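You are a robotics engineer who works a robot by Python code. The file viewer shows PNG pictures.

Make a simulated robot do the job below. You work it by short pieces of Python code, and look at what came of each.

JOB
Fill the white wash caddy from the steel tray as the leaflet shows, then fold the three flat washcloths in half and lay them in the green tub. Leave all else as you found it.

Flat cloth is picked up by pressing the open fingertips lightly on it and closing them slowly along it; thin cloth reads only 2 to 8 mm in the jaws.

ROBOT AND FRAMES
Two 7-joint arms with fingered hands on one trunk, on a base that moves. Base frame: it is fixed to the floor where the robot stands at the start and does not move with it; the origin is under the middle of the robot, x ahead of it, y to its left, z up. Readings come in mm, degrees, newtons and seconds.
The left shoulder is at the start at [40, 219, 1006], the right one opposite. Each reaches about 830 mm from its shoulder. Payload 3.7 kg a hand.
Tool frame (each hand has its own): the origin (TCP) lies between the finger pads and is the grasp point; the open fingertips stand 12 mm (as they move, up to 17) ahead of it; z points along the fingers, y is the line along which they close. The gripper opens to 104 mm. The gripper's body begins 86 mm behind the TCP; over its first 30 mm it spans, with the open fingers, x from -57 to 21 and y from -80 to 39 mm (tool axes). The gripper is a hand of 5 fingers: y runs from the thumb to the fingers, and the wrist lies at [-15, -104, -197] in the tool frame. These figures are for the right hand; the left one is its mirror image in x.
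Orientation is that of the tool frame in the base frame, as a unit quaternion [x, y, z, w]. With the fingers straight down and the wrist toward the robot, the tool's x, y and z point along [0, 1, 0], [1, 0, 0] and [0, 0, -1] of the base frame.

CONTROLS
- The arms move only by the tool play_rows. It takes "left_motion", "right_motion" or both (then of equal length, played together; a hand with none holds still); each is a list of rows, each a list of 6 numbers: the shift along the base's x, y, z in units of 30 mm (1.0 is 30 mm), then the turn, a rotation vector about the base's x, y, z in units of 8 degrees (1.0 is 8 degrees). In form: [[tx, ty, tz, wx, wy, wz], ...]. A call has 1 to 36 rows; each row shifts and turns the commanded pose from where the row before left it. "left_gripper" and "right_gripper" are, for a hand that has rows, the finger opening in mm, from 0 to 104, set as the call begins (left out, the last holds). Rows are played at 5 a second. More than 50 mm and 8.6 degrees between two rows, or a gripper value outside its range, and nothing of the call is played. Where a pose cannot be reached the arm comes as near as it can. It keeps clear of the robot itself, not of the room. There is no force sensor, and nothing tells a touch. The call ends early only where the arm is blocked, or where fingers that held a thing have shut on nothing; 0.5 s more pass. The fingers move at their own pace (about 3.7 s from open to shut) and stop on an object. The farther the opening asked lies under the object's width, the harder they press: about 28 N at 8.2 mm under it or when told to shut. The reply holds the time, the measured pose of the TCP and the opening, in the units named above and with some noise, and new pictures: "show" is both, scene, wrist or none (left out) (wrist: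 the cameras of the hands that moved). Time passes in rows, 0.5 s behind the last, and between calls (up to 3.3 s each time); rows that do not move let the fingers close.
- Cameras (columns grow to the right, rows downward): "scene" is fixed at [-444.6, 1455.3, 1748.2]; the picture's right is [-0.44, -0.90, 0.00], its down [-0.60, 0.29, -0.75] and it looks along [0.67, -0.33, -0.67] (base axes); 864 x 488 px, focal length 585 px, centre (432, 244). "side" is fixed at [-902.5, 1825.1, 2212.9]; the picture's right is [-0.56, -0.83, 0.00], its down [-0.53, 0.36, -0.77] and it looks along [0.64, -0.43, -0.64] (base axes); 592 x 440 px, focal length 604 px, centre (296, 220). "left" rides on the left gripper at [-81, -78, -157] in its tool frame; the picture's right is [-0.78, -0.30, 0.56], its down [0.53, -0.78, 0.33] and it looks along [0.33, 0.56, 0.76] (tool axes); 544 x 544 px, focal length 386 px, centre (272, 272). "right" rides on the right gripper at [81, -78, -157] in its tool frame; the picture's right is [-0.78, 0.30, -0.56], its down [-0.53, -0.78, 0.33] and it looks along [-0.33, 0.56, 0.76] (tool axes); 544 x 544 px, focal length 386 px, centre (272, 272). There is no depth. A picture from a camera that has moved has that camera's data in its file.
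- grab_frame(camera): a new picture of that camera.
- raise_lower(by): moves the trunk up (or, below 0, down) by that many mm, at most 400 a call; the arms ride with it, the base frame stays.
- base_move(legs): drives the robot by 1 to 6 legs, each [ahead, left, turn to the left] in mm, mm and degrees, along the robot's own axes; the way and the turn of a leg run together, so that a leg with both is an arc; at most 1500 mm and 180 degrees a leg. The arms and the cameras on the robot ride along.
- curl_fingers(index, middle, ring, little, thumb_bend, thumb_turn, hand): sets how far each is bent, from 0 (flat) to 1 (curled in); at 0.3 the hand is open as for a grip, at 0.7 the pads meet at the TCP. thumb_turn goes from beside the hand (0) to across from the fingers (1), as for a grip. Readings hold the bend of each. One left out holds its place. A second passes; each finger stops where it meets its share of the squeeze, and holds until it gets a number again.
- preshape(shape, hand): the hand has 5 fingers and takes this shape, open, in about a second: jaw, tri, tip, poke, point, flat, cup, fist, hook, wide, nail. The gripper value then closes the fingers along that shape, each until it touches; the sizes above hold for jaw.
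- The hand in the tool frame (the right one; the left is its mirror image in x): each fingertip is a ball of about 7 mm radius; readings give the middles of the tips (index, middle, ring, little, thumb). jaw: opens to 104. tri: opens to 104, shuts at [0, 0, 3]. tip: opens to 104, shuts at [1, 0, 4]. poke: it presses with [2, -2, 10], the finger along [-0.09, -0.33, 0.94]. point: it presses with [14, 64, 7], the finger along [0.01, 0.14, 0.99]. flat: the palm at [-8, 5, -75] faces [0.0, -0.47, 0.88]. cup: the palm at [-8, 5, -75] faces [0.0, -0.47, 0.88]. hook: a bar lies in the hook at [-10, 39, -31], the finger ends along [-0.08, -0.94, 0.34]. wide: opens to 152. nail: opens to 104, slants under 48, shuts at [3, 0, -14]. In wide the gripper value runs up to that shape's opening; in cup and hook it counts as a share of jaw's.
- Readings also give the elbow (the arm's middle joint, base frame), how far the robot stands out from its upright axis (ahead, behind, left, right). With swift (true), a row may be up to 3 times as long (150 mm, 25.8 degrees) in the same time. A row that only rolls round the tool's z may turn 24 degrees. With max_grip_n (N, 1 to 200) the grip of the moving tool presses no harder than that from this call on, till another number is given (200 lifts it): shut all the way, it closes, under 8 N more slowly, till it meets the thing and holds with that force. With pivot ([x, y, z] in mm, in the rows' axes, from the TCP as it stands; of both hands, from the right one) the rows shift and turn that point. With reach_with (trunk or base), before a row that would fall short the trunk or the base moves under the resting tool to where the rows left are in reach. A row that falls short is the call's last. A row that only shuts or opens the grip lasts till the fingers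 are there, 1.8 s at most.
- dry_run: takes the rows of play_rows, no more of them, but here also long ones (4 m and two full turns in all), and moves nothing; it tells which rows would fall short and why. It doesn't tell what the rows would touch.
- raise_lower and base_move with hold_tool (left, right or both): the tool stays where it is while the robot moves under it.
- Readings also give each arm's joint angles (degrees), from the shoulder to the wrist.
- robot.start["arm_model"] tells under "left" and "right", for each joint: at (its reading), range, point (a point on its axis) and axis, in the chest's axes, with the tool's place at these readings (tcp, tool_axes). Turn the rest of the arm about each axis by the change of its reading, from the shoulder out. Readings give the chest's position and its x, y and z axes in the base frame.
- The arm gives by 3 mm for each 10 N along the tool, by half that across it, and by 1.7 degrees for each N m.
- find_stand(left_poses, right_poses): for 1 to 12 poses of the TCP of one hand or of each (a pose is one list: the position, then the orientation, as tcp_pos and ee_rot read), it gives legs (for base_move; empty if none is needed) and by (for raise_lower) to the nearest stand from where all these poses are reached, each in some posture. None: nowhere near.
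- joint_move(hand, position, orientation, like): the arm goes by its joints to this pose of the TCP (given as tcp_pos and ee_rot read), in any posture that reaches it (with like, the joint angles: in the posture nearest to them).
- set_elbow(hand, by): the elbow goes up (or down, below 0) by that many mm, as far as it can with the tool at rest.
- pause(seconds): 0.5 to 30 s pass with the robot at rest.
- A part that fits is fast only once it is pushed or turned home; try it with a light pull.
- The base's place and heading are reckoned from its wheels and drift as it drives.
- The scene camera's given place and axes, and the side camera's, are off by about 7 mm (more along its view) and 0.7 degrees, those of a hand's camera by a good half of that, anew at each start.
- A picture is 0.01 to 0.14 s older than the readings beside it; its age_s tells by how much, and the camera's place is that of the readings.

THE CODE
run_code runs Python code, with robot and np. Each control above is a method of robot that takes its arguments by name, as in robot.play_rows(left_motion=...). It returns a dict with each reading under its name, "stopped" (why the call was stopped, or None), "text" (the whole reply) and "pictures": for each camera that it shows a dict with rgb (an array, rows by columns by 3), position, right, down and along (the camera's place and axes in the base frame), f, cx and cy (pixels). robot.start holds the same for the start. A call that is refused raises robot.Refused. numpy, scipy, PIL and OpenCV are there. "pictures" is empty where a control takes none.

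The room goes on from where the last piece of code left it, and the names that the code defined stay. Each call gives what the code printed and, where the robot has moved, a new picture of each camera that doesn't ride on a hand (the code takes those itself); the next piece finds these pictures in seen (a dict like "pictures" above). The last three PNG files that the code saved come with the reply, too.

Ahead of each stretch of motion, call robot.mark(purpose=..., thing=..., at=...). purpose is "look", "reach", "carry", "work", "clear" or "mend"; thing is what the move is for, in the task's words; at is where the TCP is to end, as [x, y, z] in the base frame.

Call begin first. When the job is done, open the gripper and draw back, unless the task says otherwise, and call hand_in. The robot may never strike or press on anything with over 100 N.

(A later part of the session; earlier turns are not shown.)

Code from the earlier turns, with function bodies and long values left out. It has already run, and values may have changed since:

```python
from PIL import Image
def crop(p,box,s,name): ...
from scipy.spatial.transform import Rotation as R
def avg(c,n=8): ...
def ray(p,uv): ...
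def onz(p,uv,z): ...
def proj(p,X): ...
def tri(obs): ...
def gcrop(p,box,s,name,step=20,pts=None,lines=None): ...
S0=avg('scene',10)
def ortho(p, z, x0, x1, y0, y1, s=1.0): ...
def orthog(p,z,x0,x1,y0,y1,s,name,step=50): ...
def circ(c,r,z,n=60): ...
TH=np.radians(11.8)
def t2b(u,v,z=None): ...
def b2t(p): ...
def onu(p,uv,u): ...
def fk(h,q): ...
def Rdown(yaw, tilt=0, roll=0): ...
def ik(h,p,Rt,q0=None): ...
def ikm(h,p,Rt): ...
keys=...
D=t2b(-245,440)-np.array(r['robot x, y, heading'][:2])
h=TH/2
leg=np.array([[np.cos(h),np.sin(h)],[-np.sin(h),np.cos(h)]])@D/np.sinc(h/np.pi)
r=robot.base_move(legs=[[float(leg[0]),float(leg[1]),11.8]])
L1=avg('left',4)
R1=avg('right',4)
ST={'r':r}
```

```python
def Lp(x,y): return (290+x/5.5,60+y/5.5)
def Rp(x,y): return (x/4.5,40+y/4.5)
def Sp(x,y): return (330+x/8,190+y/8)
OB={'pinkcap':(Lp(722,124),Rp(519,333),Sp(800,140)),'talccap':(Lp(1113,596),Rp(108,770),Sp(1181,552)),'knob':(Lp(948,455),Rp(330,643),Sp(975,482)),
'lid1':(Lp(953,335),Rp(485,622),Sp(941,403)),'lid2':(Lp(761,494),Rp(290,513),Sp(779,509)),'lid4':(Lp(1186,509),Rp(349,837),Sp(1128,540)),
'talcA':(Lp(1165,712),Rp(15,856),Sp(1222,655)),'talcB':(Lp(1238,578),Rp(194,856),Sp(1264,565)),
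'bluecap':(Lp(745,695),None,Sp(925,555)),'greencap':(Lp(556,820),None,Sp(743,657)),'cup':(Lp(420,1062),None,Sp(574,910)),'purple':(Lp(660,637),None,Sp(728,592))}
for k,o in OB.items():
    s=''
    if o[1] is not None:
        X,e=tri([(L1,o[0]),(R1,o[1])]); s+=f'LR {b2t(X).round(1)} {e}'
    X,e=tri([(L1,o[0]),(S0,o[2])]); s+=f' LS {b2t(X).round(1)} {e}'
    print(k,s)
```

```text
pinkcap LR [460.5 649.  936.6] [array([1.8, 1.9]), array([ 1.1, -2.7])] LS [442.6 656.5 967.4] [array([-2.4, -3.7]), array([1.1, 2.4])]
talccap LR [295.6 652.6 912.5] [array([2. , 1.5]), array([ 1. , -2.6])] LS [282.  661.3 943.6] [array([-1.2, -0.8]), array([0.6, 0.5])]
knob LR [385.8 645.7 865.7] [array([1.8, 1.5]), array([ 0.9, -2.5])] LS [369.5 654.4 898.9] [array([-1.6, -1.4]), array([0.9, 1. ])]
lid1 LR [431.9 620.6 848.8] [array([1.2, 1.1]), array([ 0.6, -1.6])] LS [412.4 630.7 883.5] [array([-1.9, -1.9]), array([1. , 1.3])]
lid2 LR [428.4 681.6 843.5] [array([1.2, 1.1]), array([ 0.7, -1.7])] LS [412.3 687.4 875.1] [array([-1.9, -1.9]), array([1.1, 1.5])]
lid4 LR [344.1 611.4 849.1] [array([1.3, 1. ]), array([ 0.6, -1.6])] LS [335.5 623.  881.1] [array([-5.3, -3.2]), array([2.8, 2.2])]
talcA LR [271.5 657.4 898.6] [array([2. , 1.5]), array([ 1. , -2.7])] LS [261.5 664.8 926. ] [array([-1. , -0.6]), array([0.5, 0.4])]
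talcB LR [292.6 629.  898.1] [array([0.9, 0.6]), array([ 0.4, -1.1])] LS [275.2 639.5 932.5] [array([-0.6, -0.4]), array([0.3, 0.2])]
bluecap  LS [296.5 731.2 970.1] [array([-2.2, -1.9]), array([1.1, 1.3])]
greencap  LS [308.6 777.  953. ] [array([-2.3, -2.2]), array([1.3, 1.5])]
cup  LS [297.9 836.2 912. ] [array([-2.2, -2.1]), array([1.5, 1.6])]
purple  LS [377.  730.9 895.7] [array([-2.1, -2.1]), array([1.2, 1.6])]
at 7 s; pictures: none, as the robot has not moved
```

```python
from scipy.spatial.transform import Slerp
RT=R.from_euler('z',TH).as_matrix()
def W(p): return t2b(p[0],p[1],p[2])
def pose(h,r=None):
    r=r or ST['r']; return np.array(r[h+'_tcp_pos'],float),R.from_quat(r[h+'_ee_rot']).as_matrix()
def tpose(h,r=None):
    p,Rm=pose(h,r); return b2t(p),RT.T@Rm
def ypr(Rt):
    R0=np.array([[0,1,0],[1,0,0],[0,0,-1.]]).T
    e=R.from_matrix(Rt@R0.T).as_euler('ZYX',degrees=True); return np.array([e[0],-e[1],e[2]])
def show(h='left'):
    p,Rt=tpose(h); r=ST['r']
    print(h,'tcp',p.round(1),'ypr',ypr(Rt).round(1),'open',r[h+'_opening'],'q',np.round(r[h+'_joint angles']),'elb',b2t(r[h+'_elbow']).round(0),'chest z',r['chest position'][2],'stopped',r['stopped'])
def path(p0,R0,wps,vmax=36,wmax=7.0,acc=14,blend=25,n=None):
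    """wps: list of (pos, rot) in table frame; gives the poses of a smooth path through them"""
    Ps=[np.array(p0,float)]+[np.array(w[0],float) for w in wps]; Rs=[R0]
    for w in wps: Rs.append(Rs[-1] if w[1] is None else w[1])
    seg=[max(np.linalg.norm(Ps[i+1]-Ps[i]),np.degrees(R.from_matrix(Rs[i+1]@Rs[i].T).magnitude())*vmax/wmax,1e-6) for i in range(len(wps))]
    s=np.r_[0,np.cumsum(seg)];Lt=s[-1]; sl=Slerp(s,R.from_matrix(Rs)); Ps=np.array(Ps)
    def pos(x):
        b=min(blend,x,Lt-x); xs=x+np.linspace(-b,b,15)
        return np.array([np.interp(xs,s,Ps[:,k]).mean() for k in range(3)])
    if n is None:
        n=1
        while np.minimum(vmax,acc*np.minimum(np.arange(1,n+1),np.arange(n,0,-1))).sum()<Lt: n+=1
    st=np.minimum(vmax,acc*np.minimum(np.arange(1,n+1),np.arange(n,0,-1))).astype(float); xs=np.minimum(np.cumsum(st)/st.sum()*Lt,Lt)
    return [(pos(x),sl(x).as_matrix()) for x in xs]
def torows(p0,R0,poses):
    rows=[]
    for p,Rm in poses:
        rows.append(list(RT@(p-p0)/30)+list(RT@R.from_matrix(Rm@R0.T).as_rotvec(degrees=True)/8)); p0,R0=p,Rm
    return [[float(x) for x in r] for r in rows]
def go(wps,h='left',grip=None,dry=False,hold=0,force=None,quiet=False,**kw):
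    p0,R0=tpose(h); rows=torows(p0,R0,path(p0,R0,wps,**kw))+[[0.]*6]*hold
    a={h+'_motion':rows}
    if dry:
        print(robot.dry_run(**a)['text']); return
    if grip is not None: a[h+'_gripper']=grip
    if force is not None: a['max_grip_n']=force
    r=robot.play_rows(**a); ST['r']=r
    if not quiet: show(h)
    return r
VIEWS={}
def snap(name,h='left',n=4):
    ps=[];rs=[]
    for i in range(n):
        r=robot.grab_frame(camera=h); ps.append(r['pictures'][h]); rs.append(r)
    p=dict(ps[0]); p['rgb']=np.mean([q['rgb'].astype(float) for q in ps],0).round().astype(np.uint8)
    for k in ['position','right','down','along']: p[k]=np.mean([q[k] for q in ps],0)
    p['r']=ST['r']; p['h']=h; VIEWS[name]=p; return p
L1['r']=ST['r'];L1['h']='left';R1['r']=ST['r'];R1['h']='right';VIEWS['L1']=L1;VIEWS['R1']=R1
show();show('right')
robot.mark(purpose='reach',thing='talc bottle',at=[float(x) for x in W((296,652,885))])
r=robot.preshape(shape='tri',hand='left'); ST['r']=r; print(r['left_bend'],r['left_fingertips'],r['left_opening'])
go([((130,790,1120),Rdown(0))],grip=70)
print(ST['r']['left_bend'],ST['r']['left_fingertips'])
L2=snap('L2'); gcrop(L2,(0,0,544,544),2,'a.png')
print(robot.grab_frame(camera='left').keys())
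```

```text
left tcp [  96.4  853.7 1222.5] ypr [ 0.3 -0.3 -0.2] open 103.6 q [ 11.  98.  35. 111. 100. -96.  26.] elb [-204.  971. 1232.] chest z 1176.1 stopped None
right tcp [ 174.   468.8 1187.3] ypr [ 0.4 -0.2  0. ] open 103.6 q [121.  15. -83. 102. -94.  96. -94.] elb [  57.  159. 1339.] chest z 1176.1 stopped None
[0.31, 0.3, 0.92, 0.92, 0.3, 0.97] [[-7.7, 57.8, 3.3], [8.8, 59.1, 4.1], [25.0, -7.7, -51.1], [37.3, -9.1, -56.4], [-0.4, -58.7, 2.8]] 102.1
left tcp [ 128.9  789.9 1122.1] ypr [-0.1  0.1  0.1] open 70.4 q [  3.  96.  26. 127.  89. -81.  40.] elb [-193.  973. 1217.] chest z 1176.0 stopped None
[0.43, 0.43, 0.95, 0.96, 0.43, 0.99] [[-8.0, 42.2, 4.4], [9.0, 43.1, 4.3], [25.3, -6.3, -55.3], [35.8, -8.4, -62.4], [-0.1, -42.9, 3.1]]
dict_keys(['stopped', 'text', 'taken', 'pictures'])
at 10 s; pictures: scene, side, a.png
```

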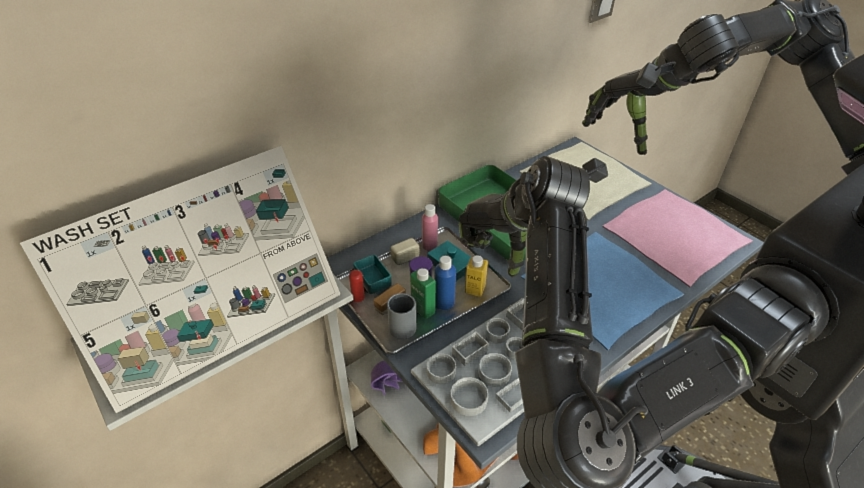

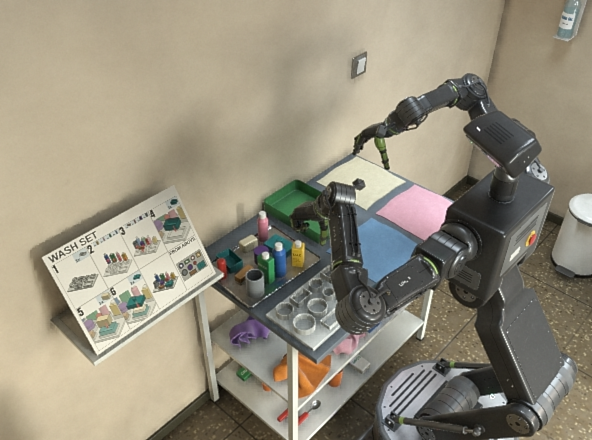

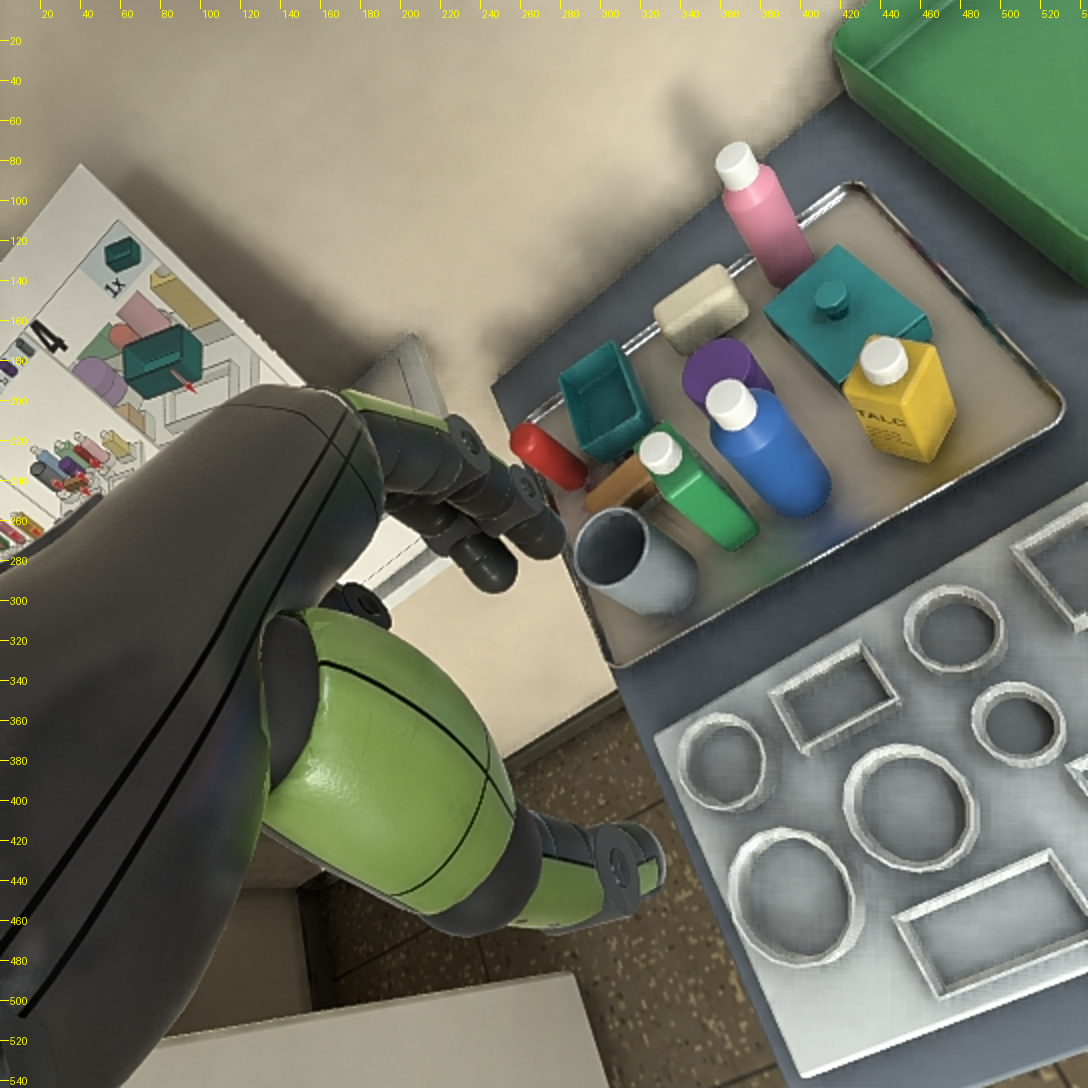

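```python
print('thing left of table',b2t(tri([(L1,(305,466)),(L2,(285,486))])[0]))
go([((175,700,1050),Rdown(-14))])
L3=snap('L3'); gcrop(L3,(0,0,544,544),2,'a.png')
```

```text
thing left of table [ 224.44657155 1600.38919769 -138.2092604 ]
left tcp [ 174.9  699.4 1049.2] ypr [-14.1  -0.2  -0. ] open 70.4 q [-24. 117.  29. 128.  84. -48.  46.] elb [-131.  938. 1307.] chest z 1176.1 stopped None
at 12 s; pictures: scene, side, a.png
```

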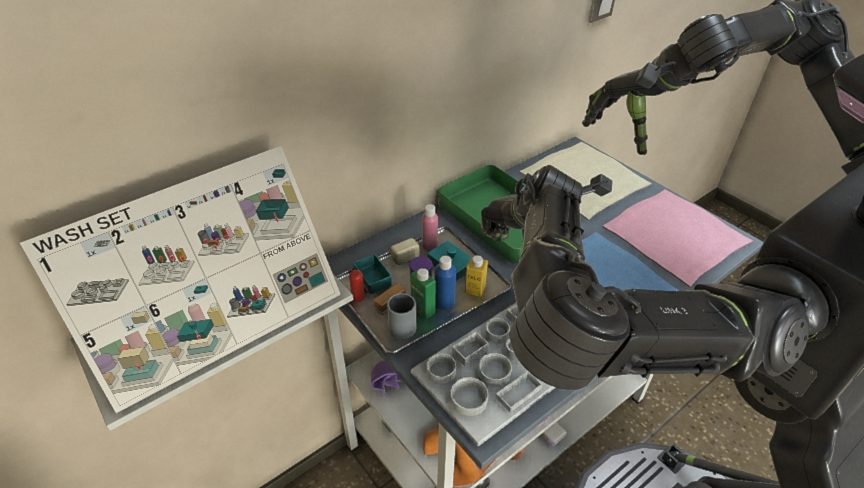

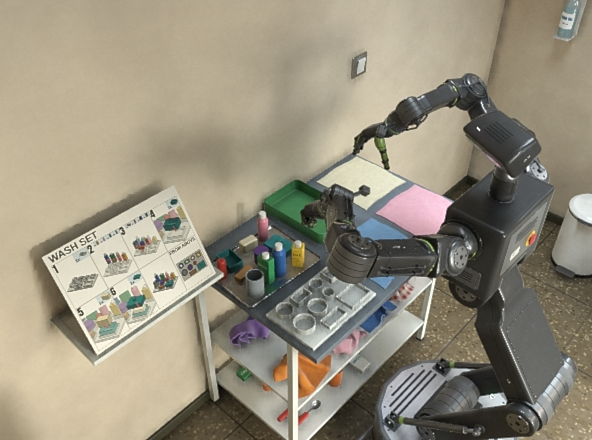

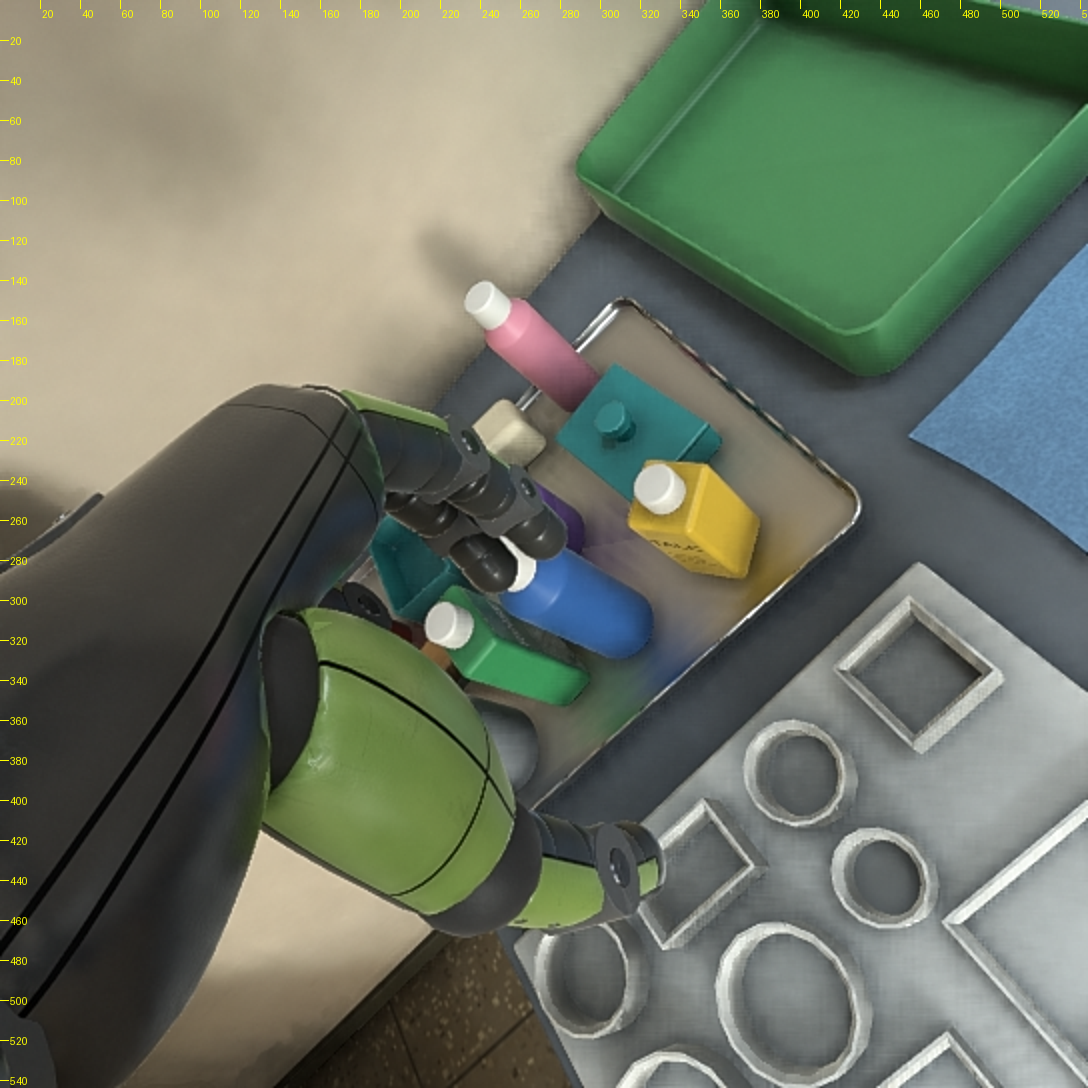

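```python
for k,o in {'pinkcap':[(L1,OB['pinkcap'][0]),(L2,(367,78.5)),(L3,(241.5,149.5))],'talccap':[(L1,OB['talccap'][0]),(L2,(440.5,177.5)),(L3,(328.5,244))],'greencap':[(L1,OB['greencap'][0]),(L2,(329,225)),(L3,(222.5,312))]}.items():
    X,e=tri(o);print(k,b2t(X).round(1),e)
go([((280,660,985),Rdown(-53)),((296,652,885),None)],dry=True)
```

```text
pinkcap [475.8 647.2 924.1] [array([-0.3,  1.6]), array([ 0.2, -0.2]), array([-0.4, -1.6])]
talccap [299.3 653.4 907.6] [array([-0. ,  2.1]), array([ 0.9, -0.2]), array([-1.5, -2.2])]
greencap [322.2 777.1 922.3] [array([0.2, 1.4]), array([-0. , -0.6]), array([-0.6, -1.1])]
every row is in reach
left fingertips at the last pose, as now bent (base frame): [[324.0, 958.0, 881.0], [336.0, 971.0, 881.0], [309.0, 1015.0, 941.0], [316.0, 1024.0, 947.0], [266.0, 1020.0, 882.0]]
at 12 s; pictures: scene, side
```

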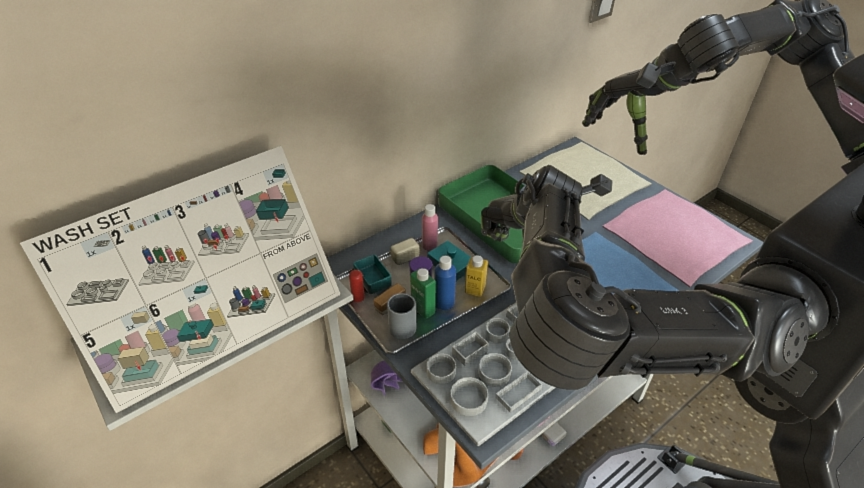

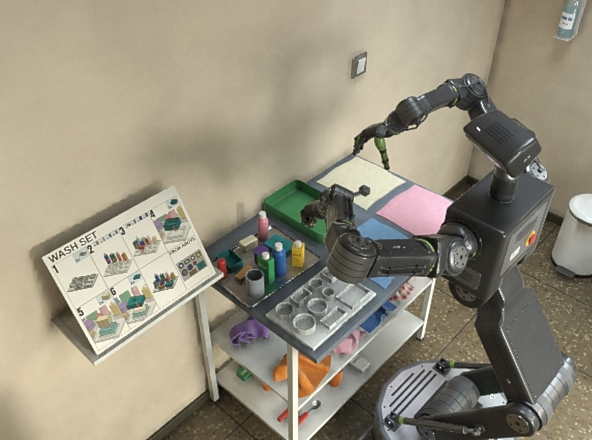

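```python
go([((285,660,975),Rdown(-53))])
L4=snap('L4'); gcrop(L4,(0,0,544,544),2,'a.png')
```

```text
left tcp [285.2 659.3 975.3] ypr [-52.7   0.   -0.3] open 70.4 q [-62. 131.  48.  93. 127. -37. -31.] elb [ -10.  889. 1267.] chest z 1175.4 stopped None
at 14 s; pictures: scene, side, a.png
```

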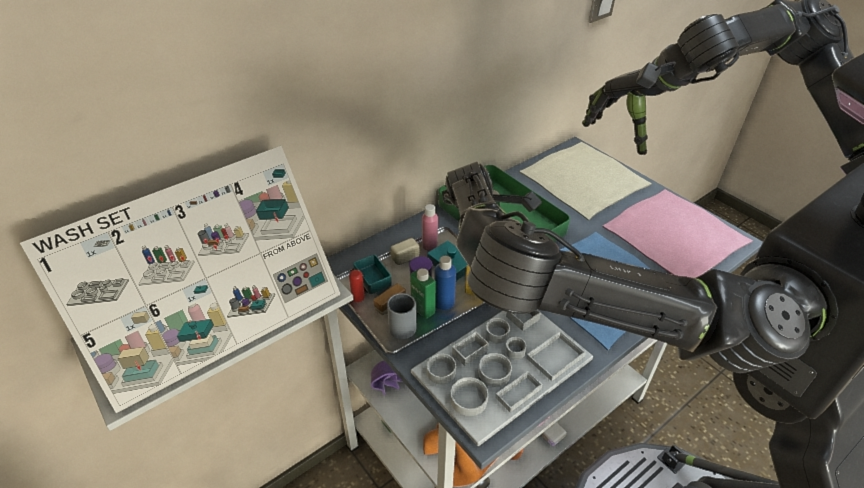

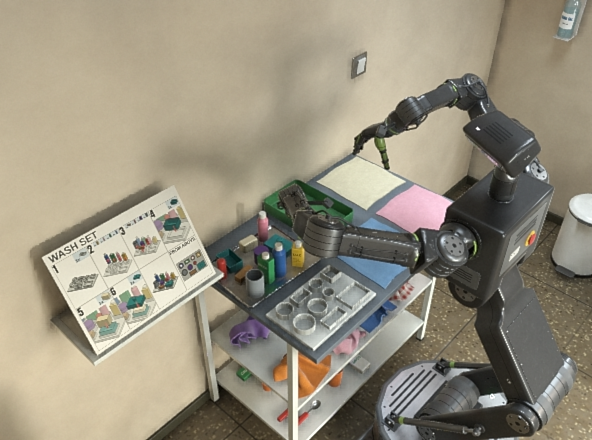

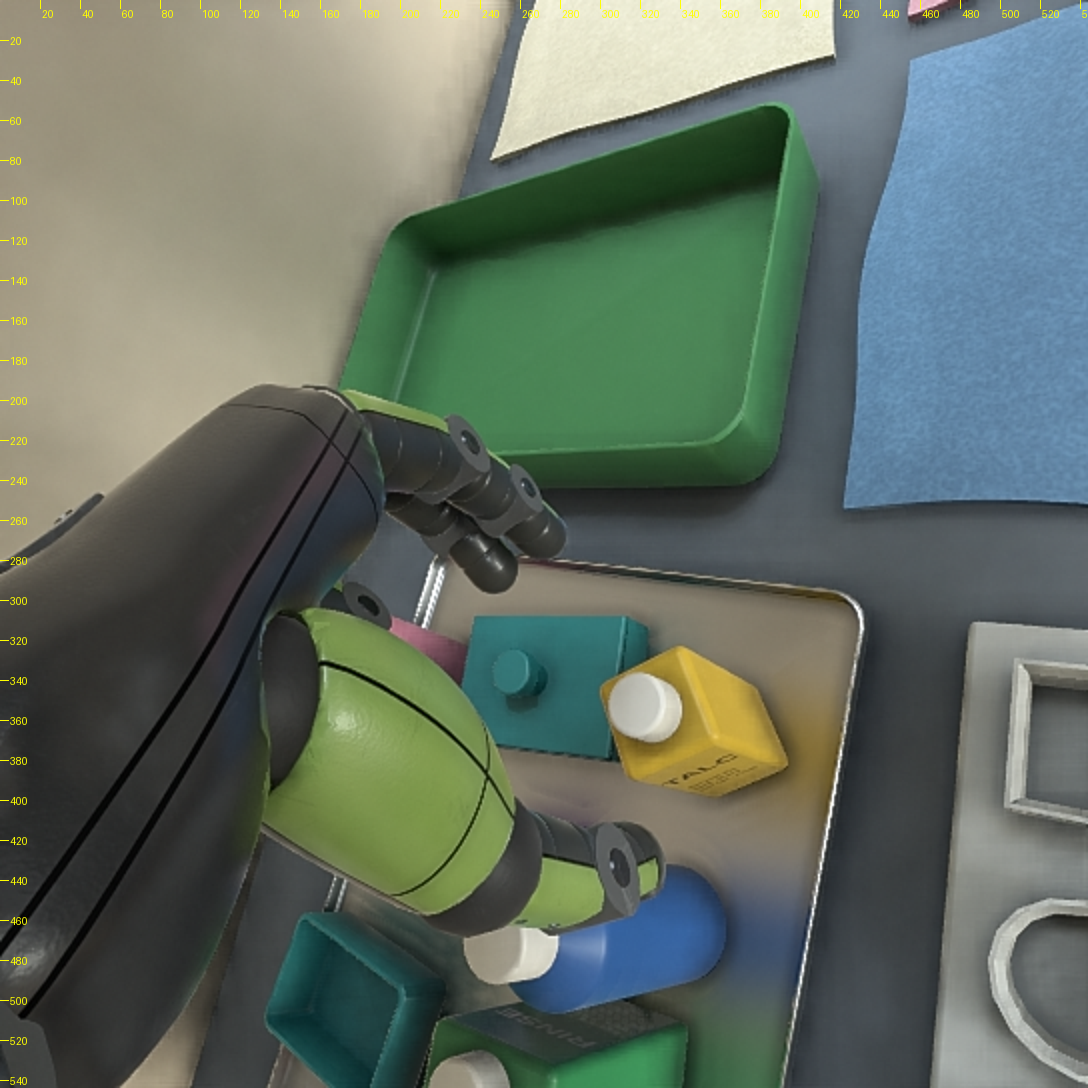

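```python
gcrop(L2,(240,60,490,320),5.5,'a.png')
gcrop(L2,(320,230,544,544),4.5,'b.png')
gcrop(L3,(200,130,470,360),5.5,'c.png')
```

```text
at 14 s; pictures: a.png, b.png, c.png
```

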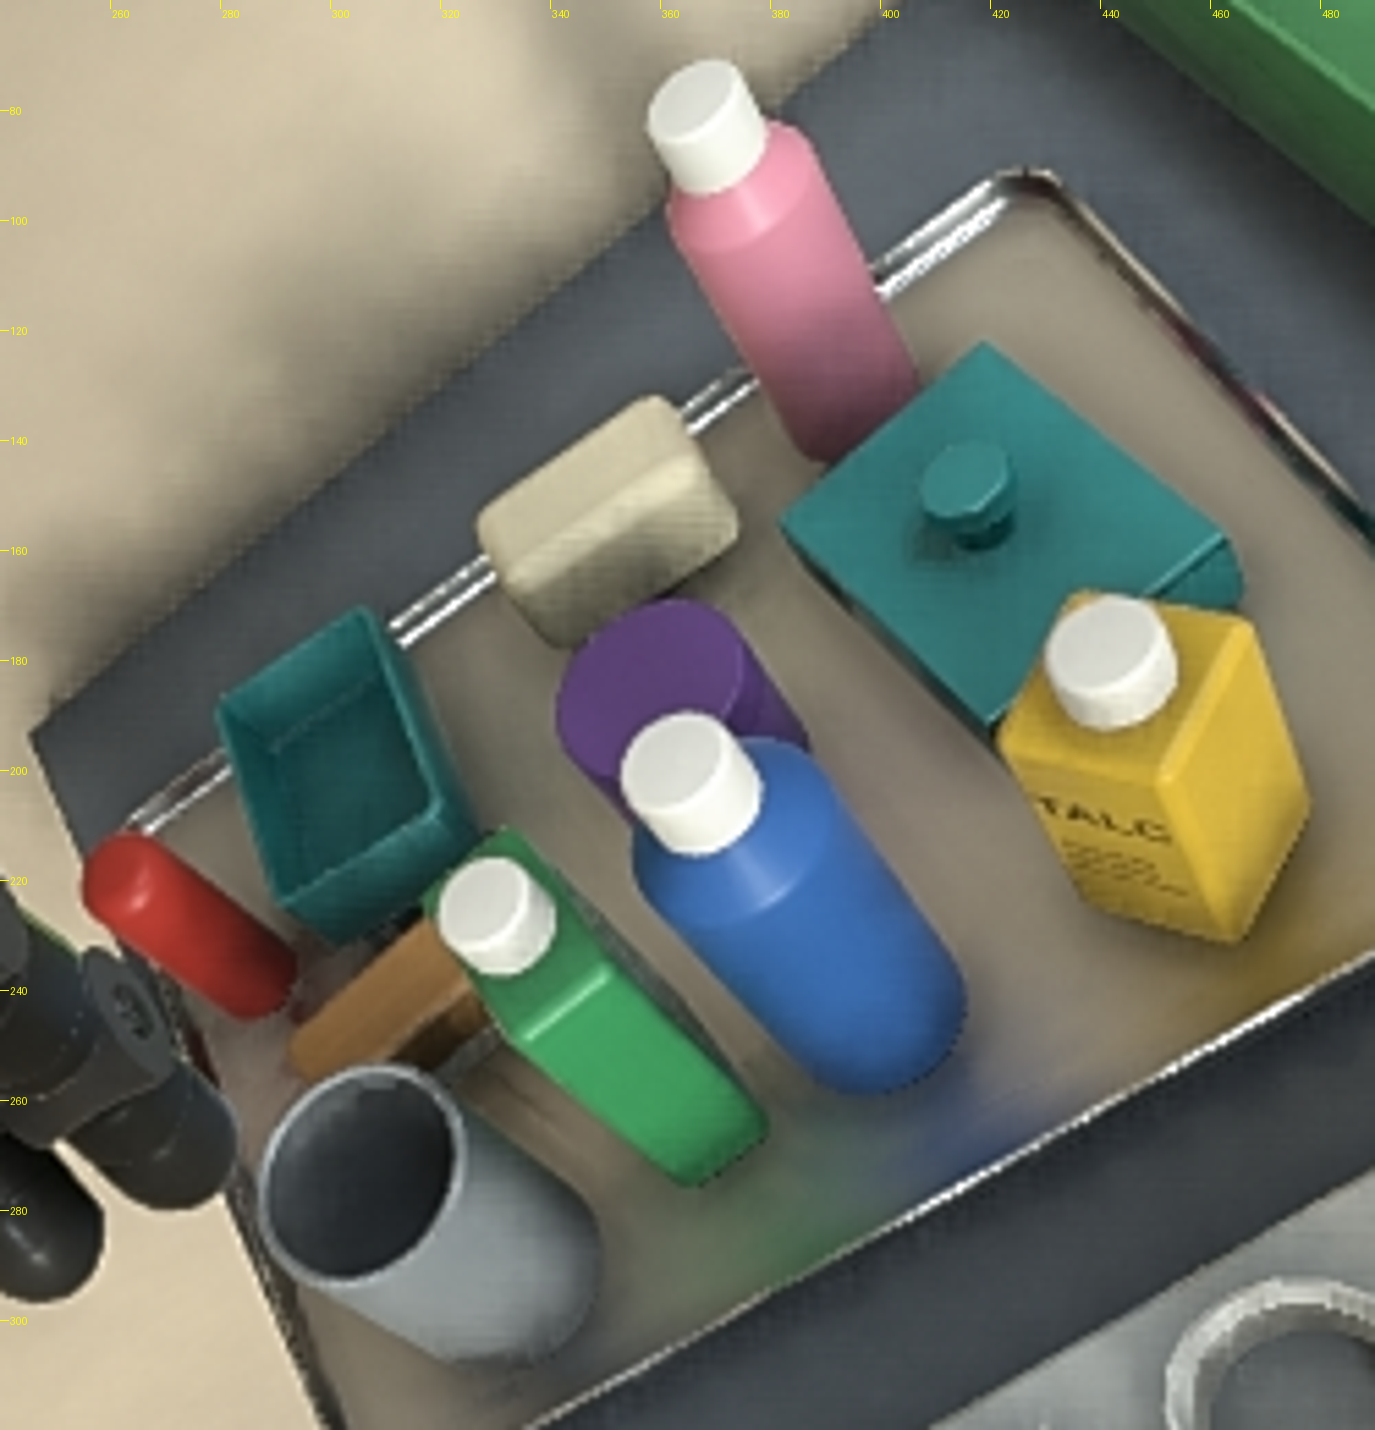

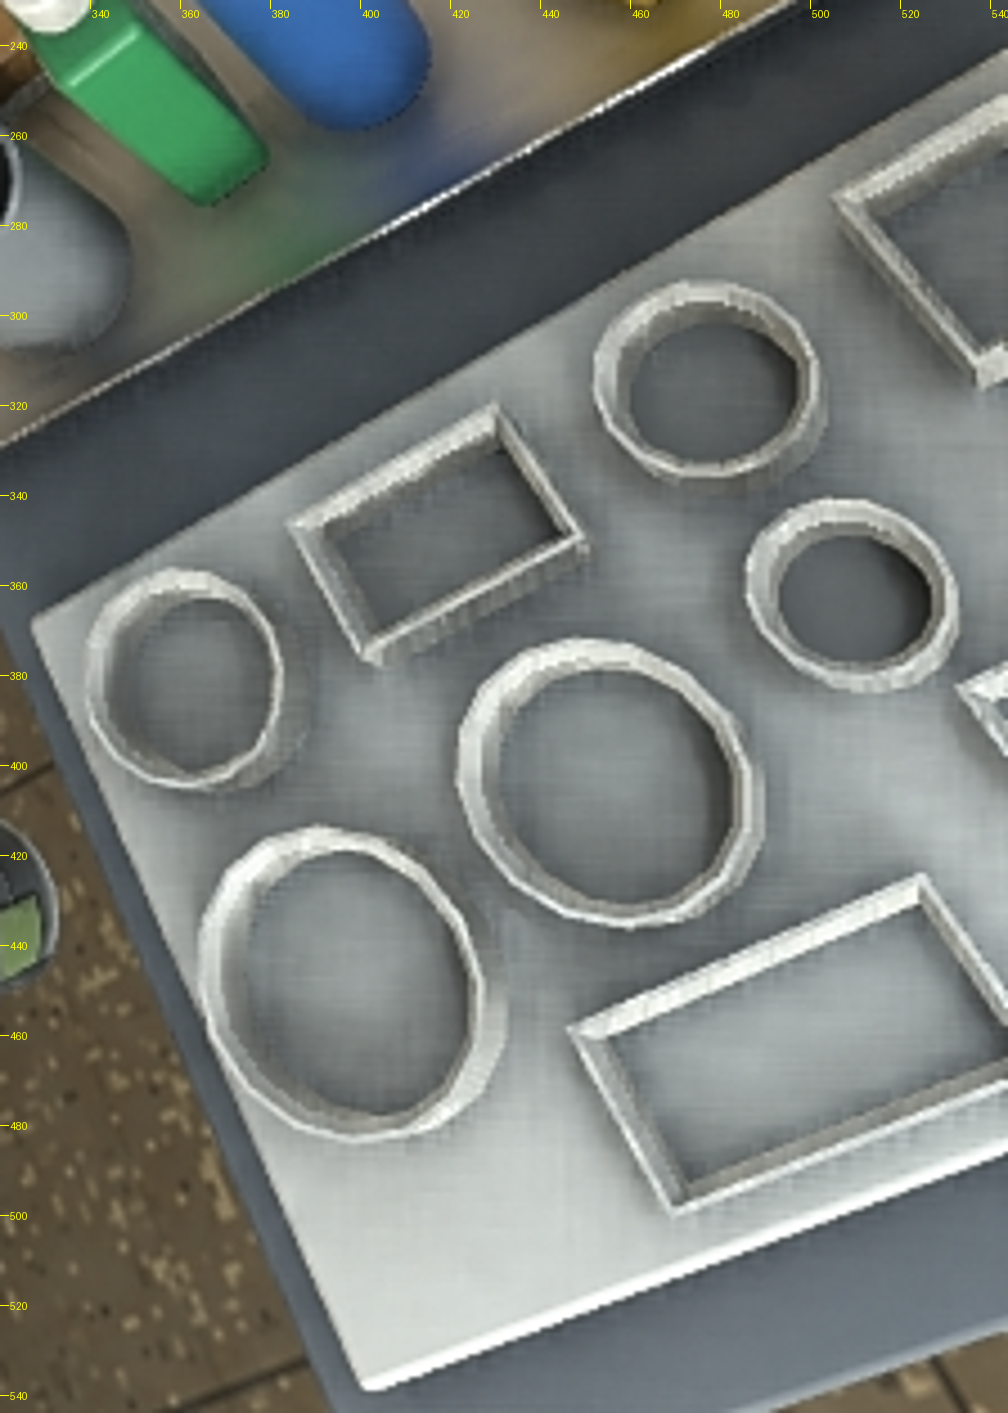

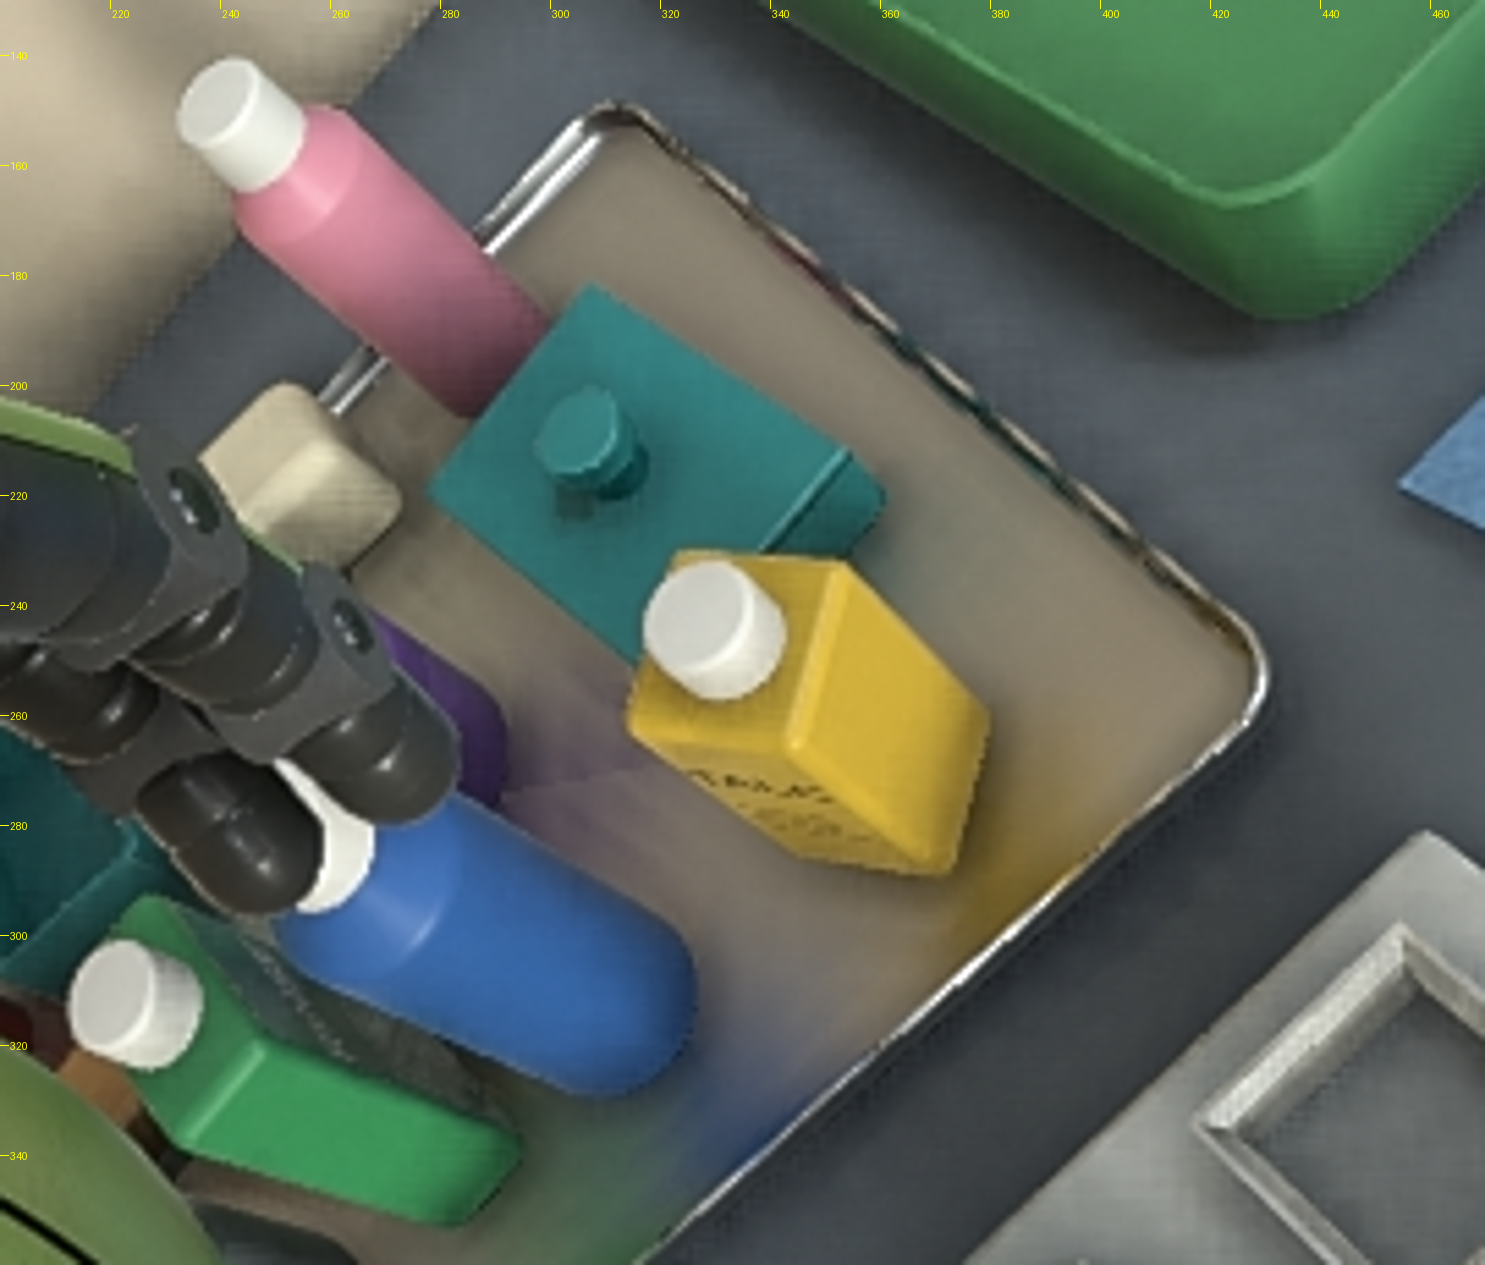

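```python
gcrop(L3,(250,270,544,544),5,'a.png')
gcrop(L4,(220,240,544,500),4.5,'b.png')
gcrop(L4,(220,0,544,130),4.5,'c.png')
```

```text
at 14 s; pictures: a.png, b.png, c.png
```

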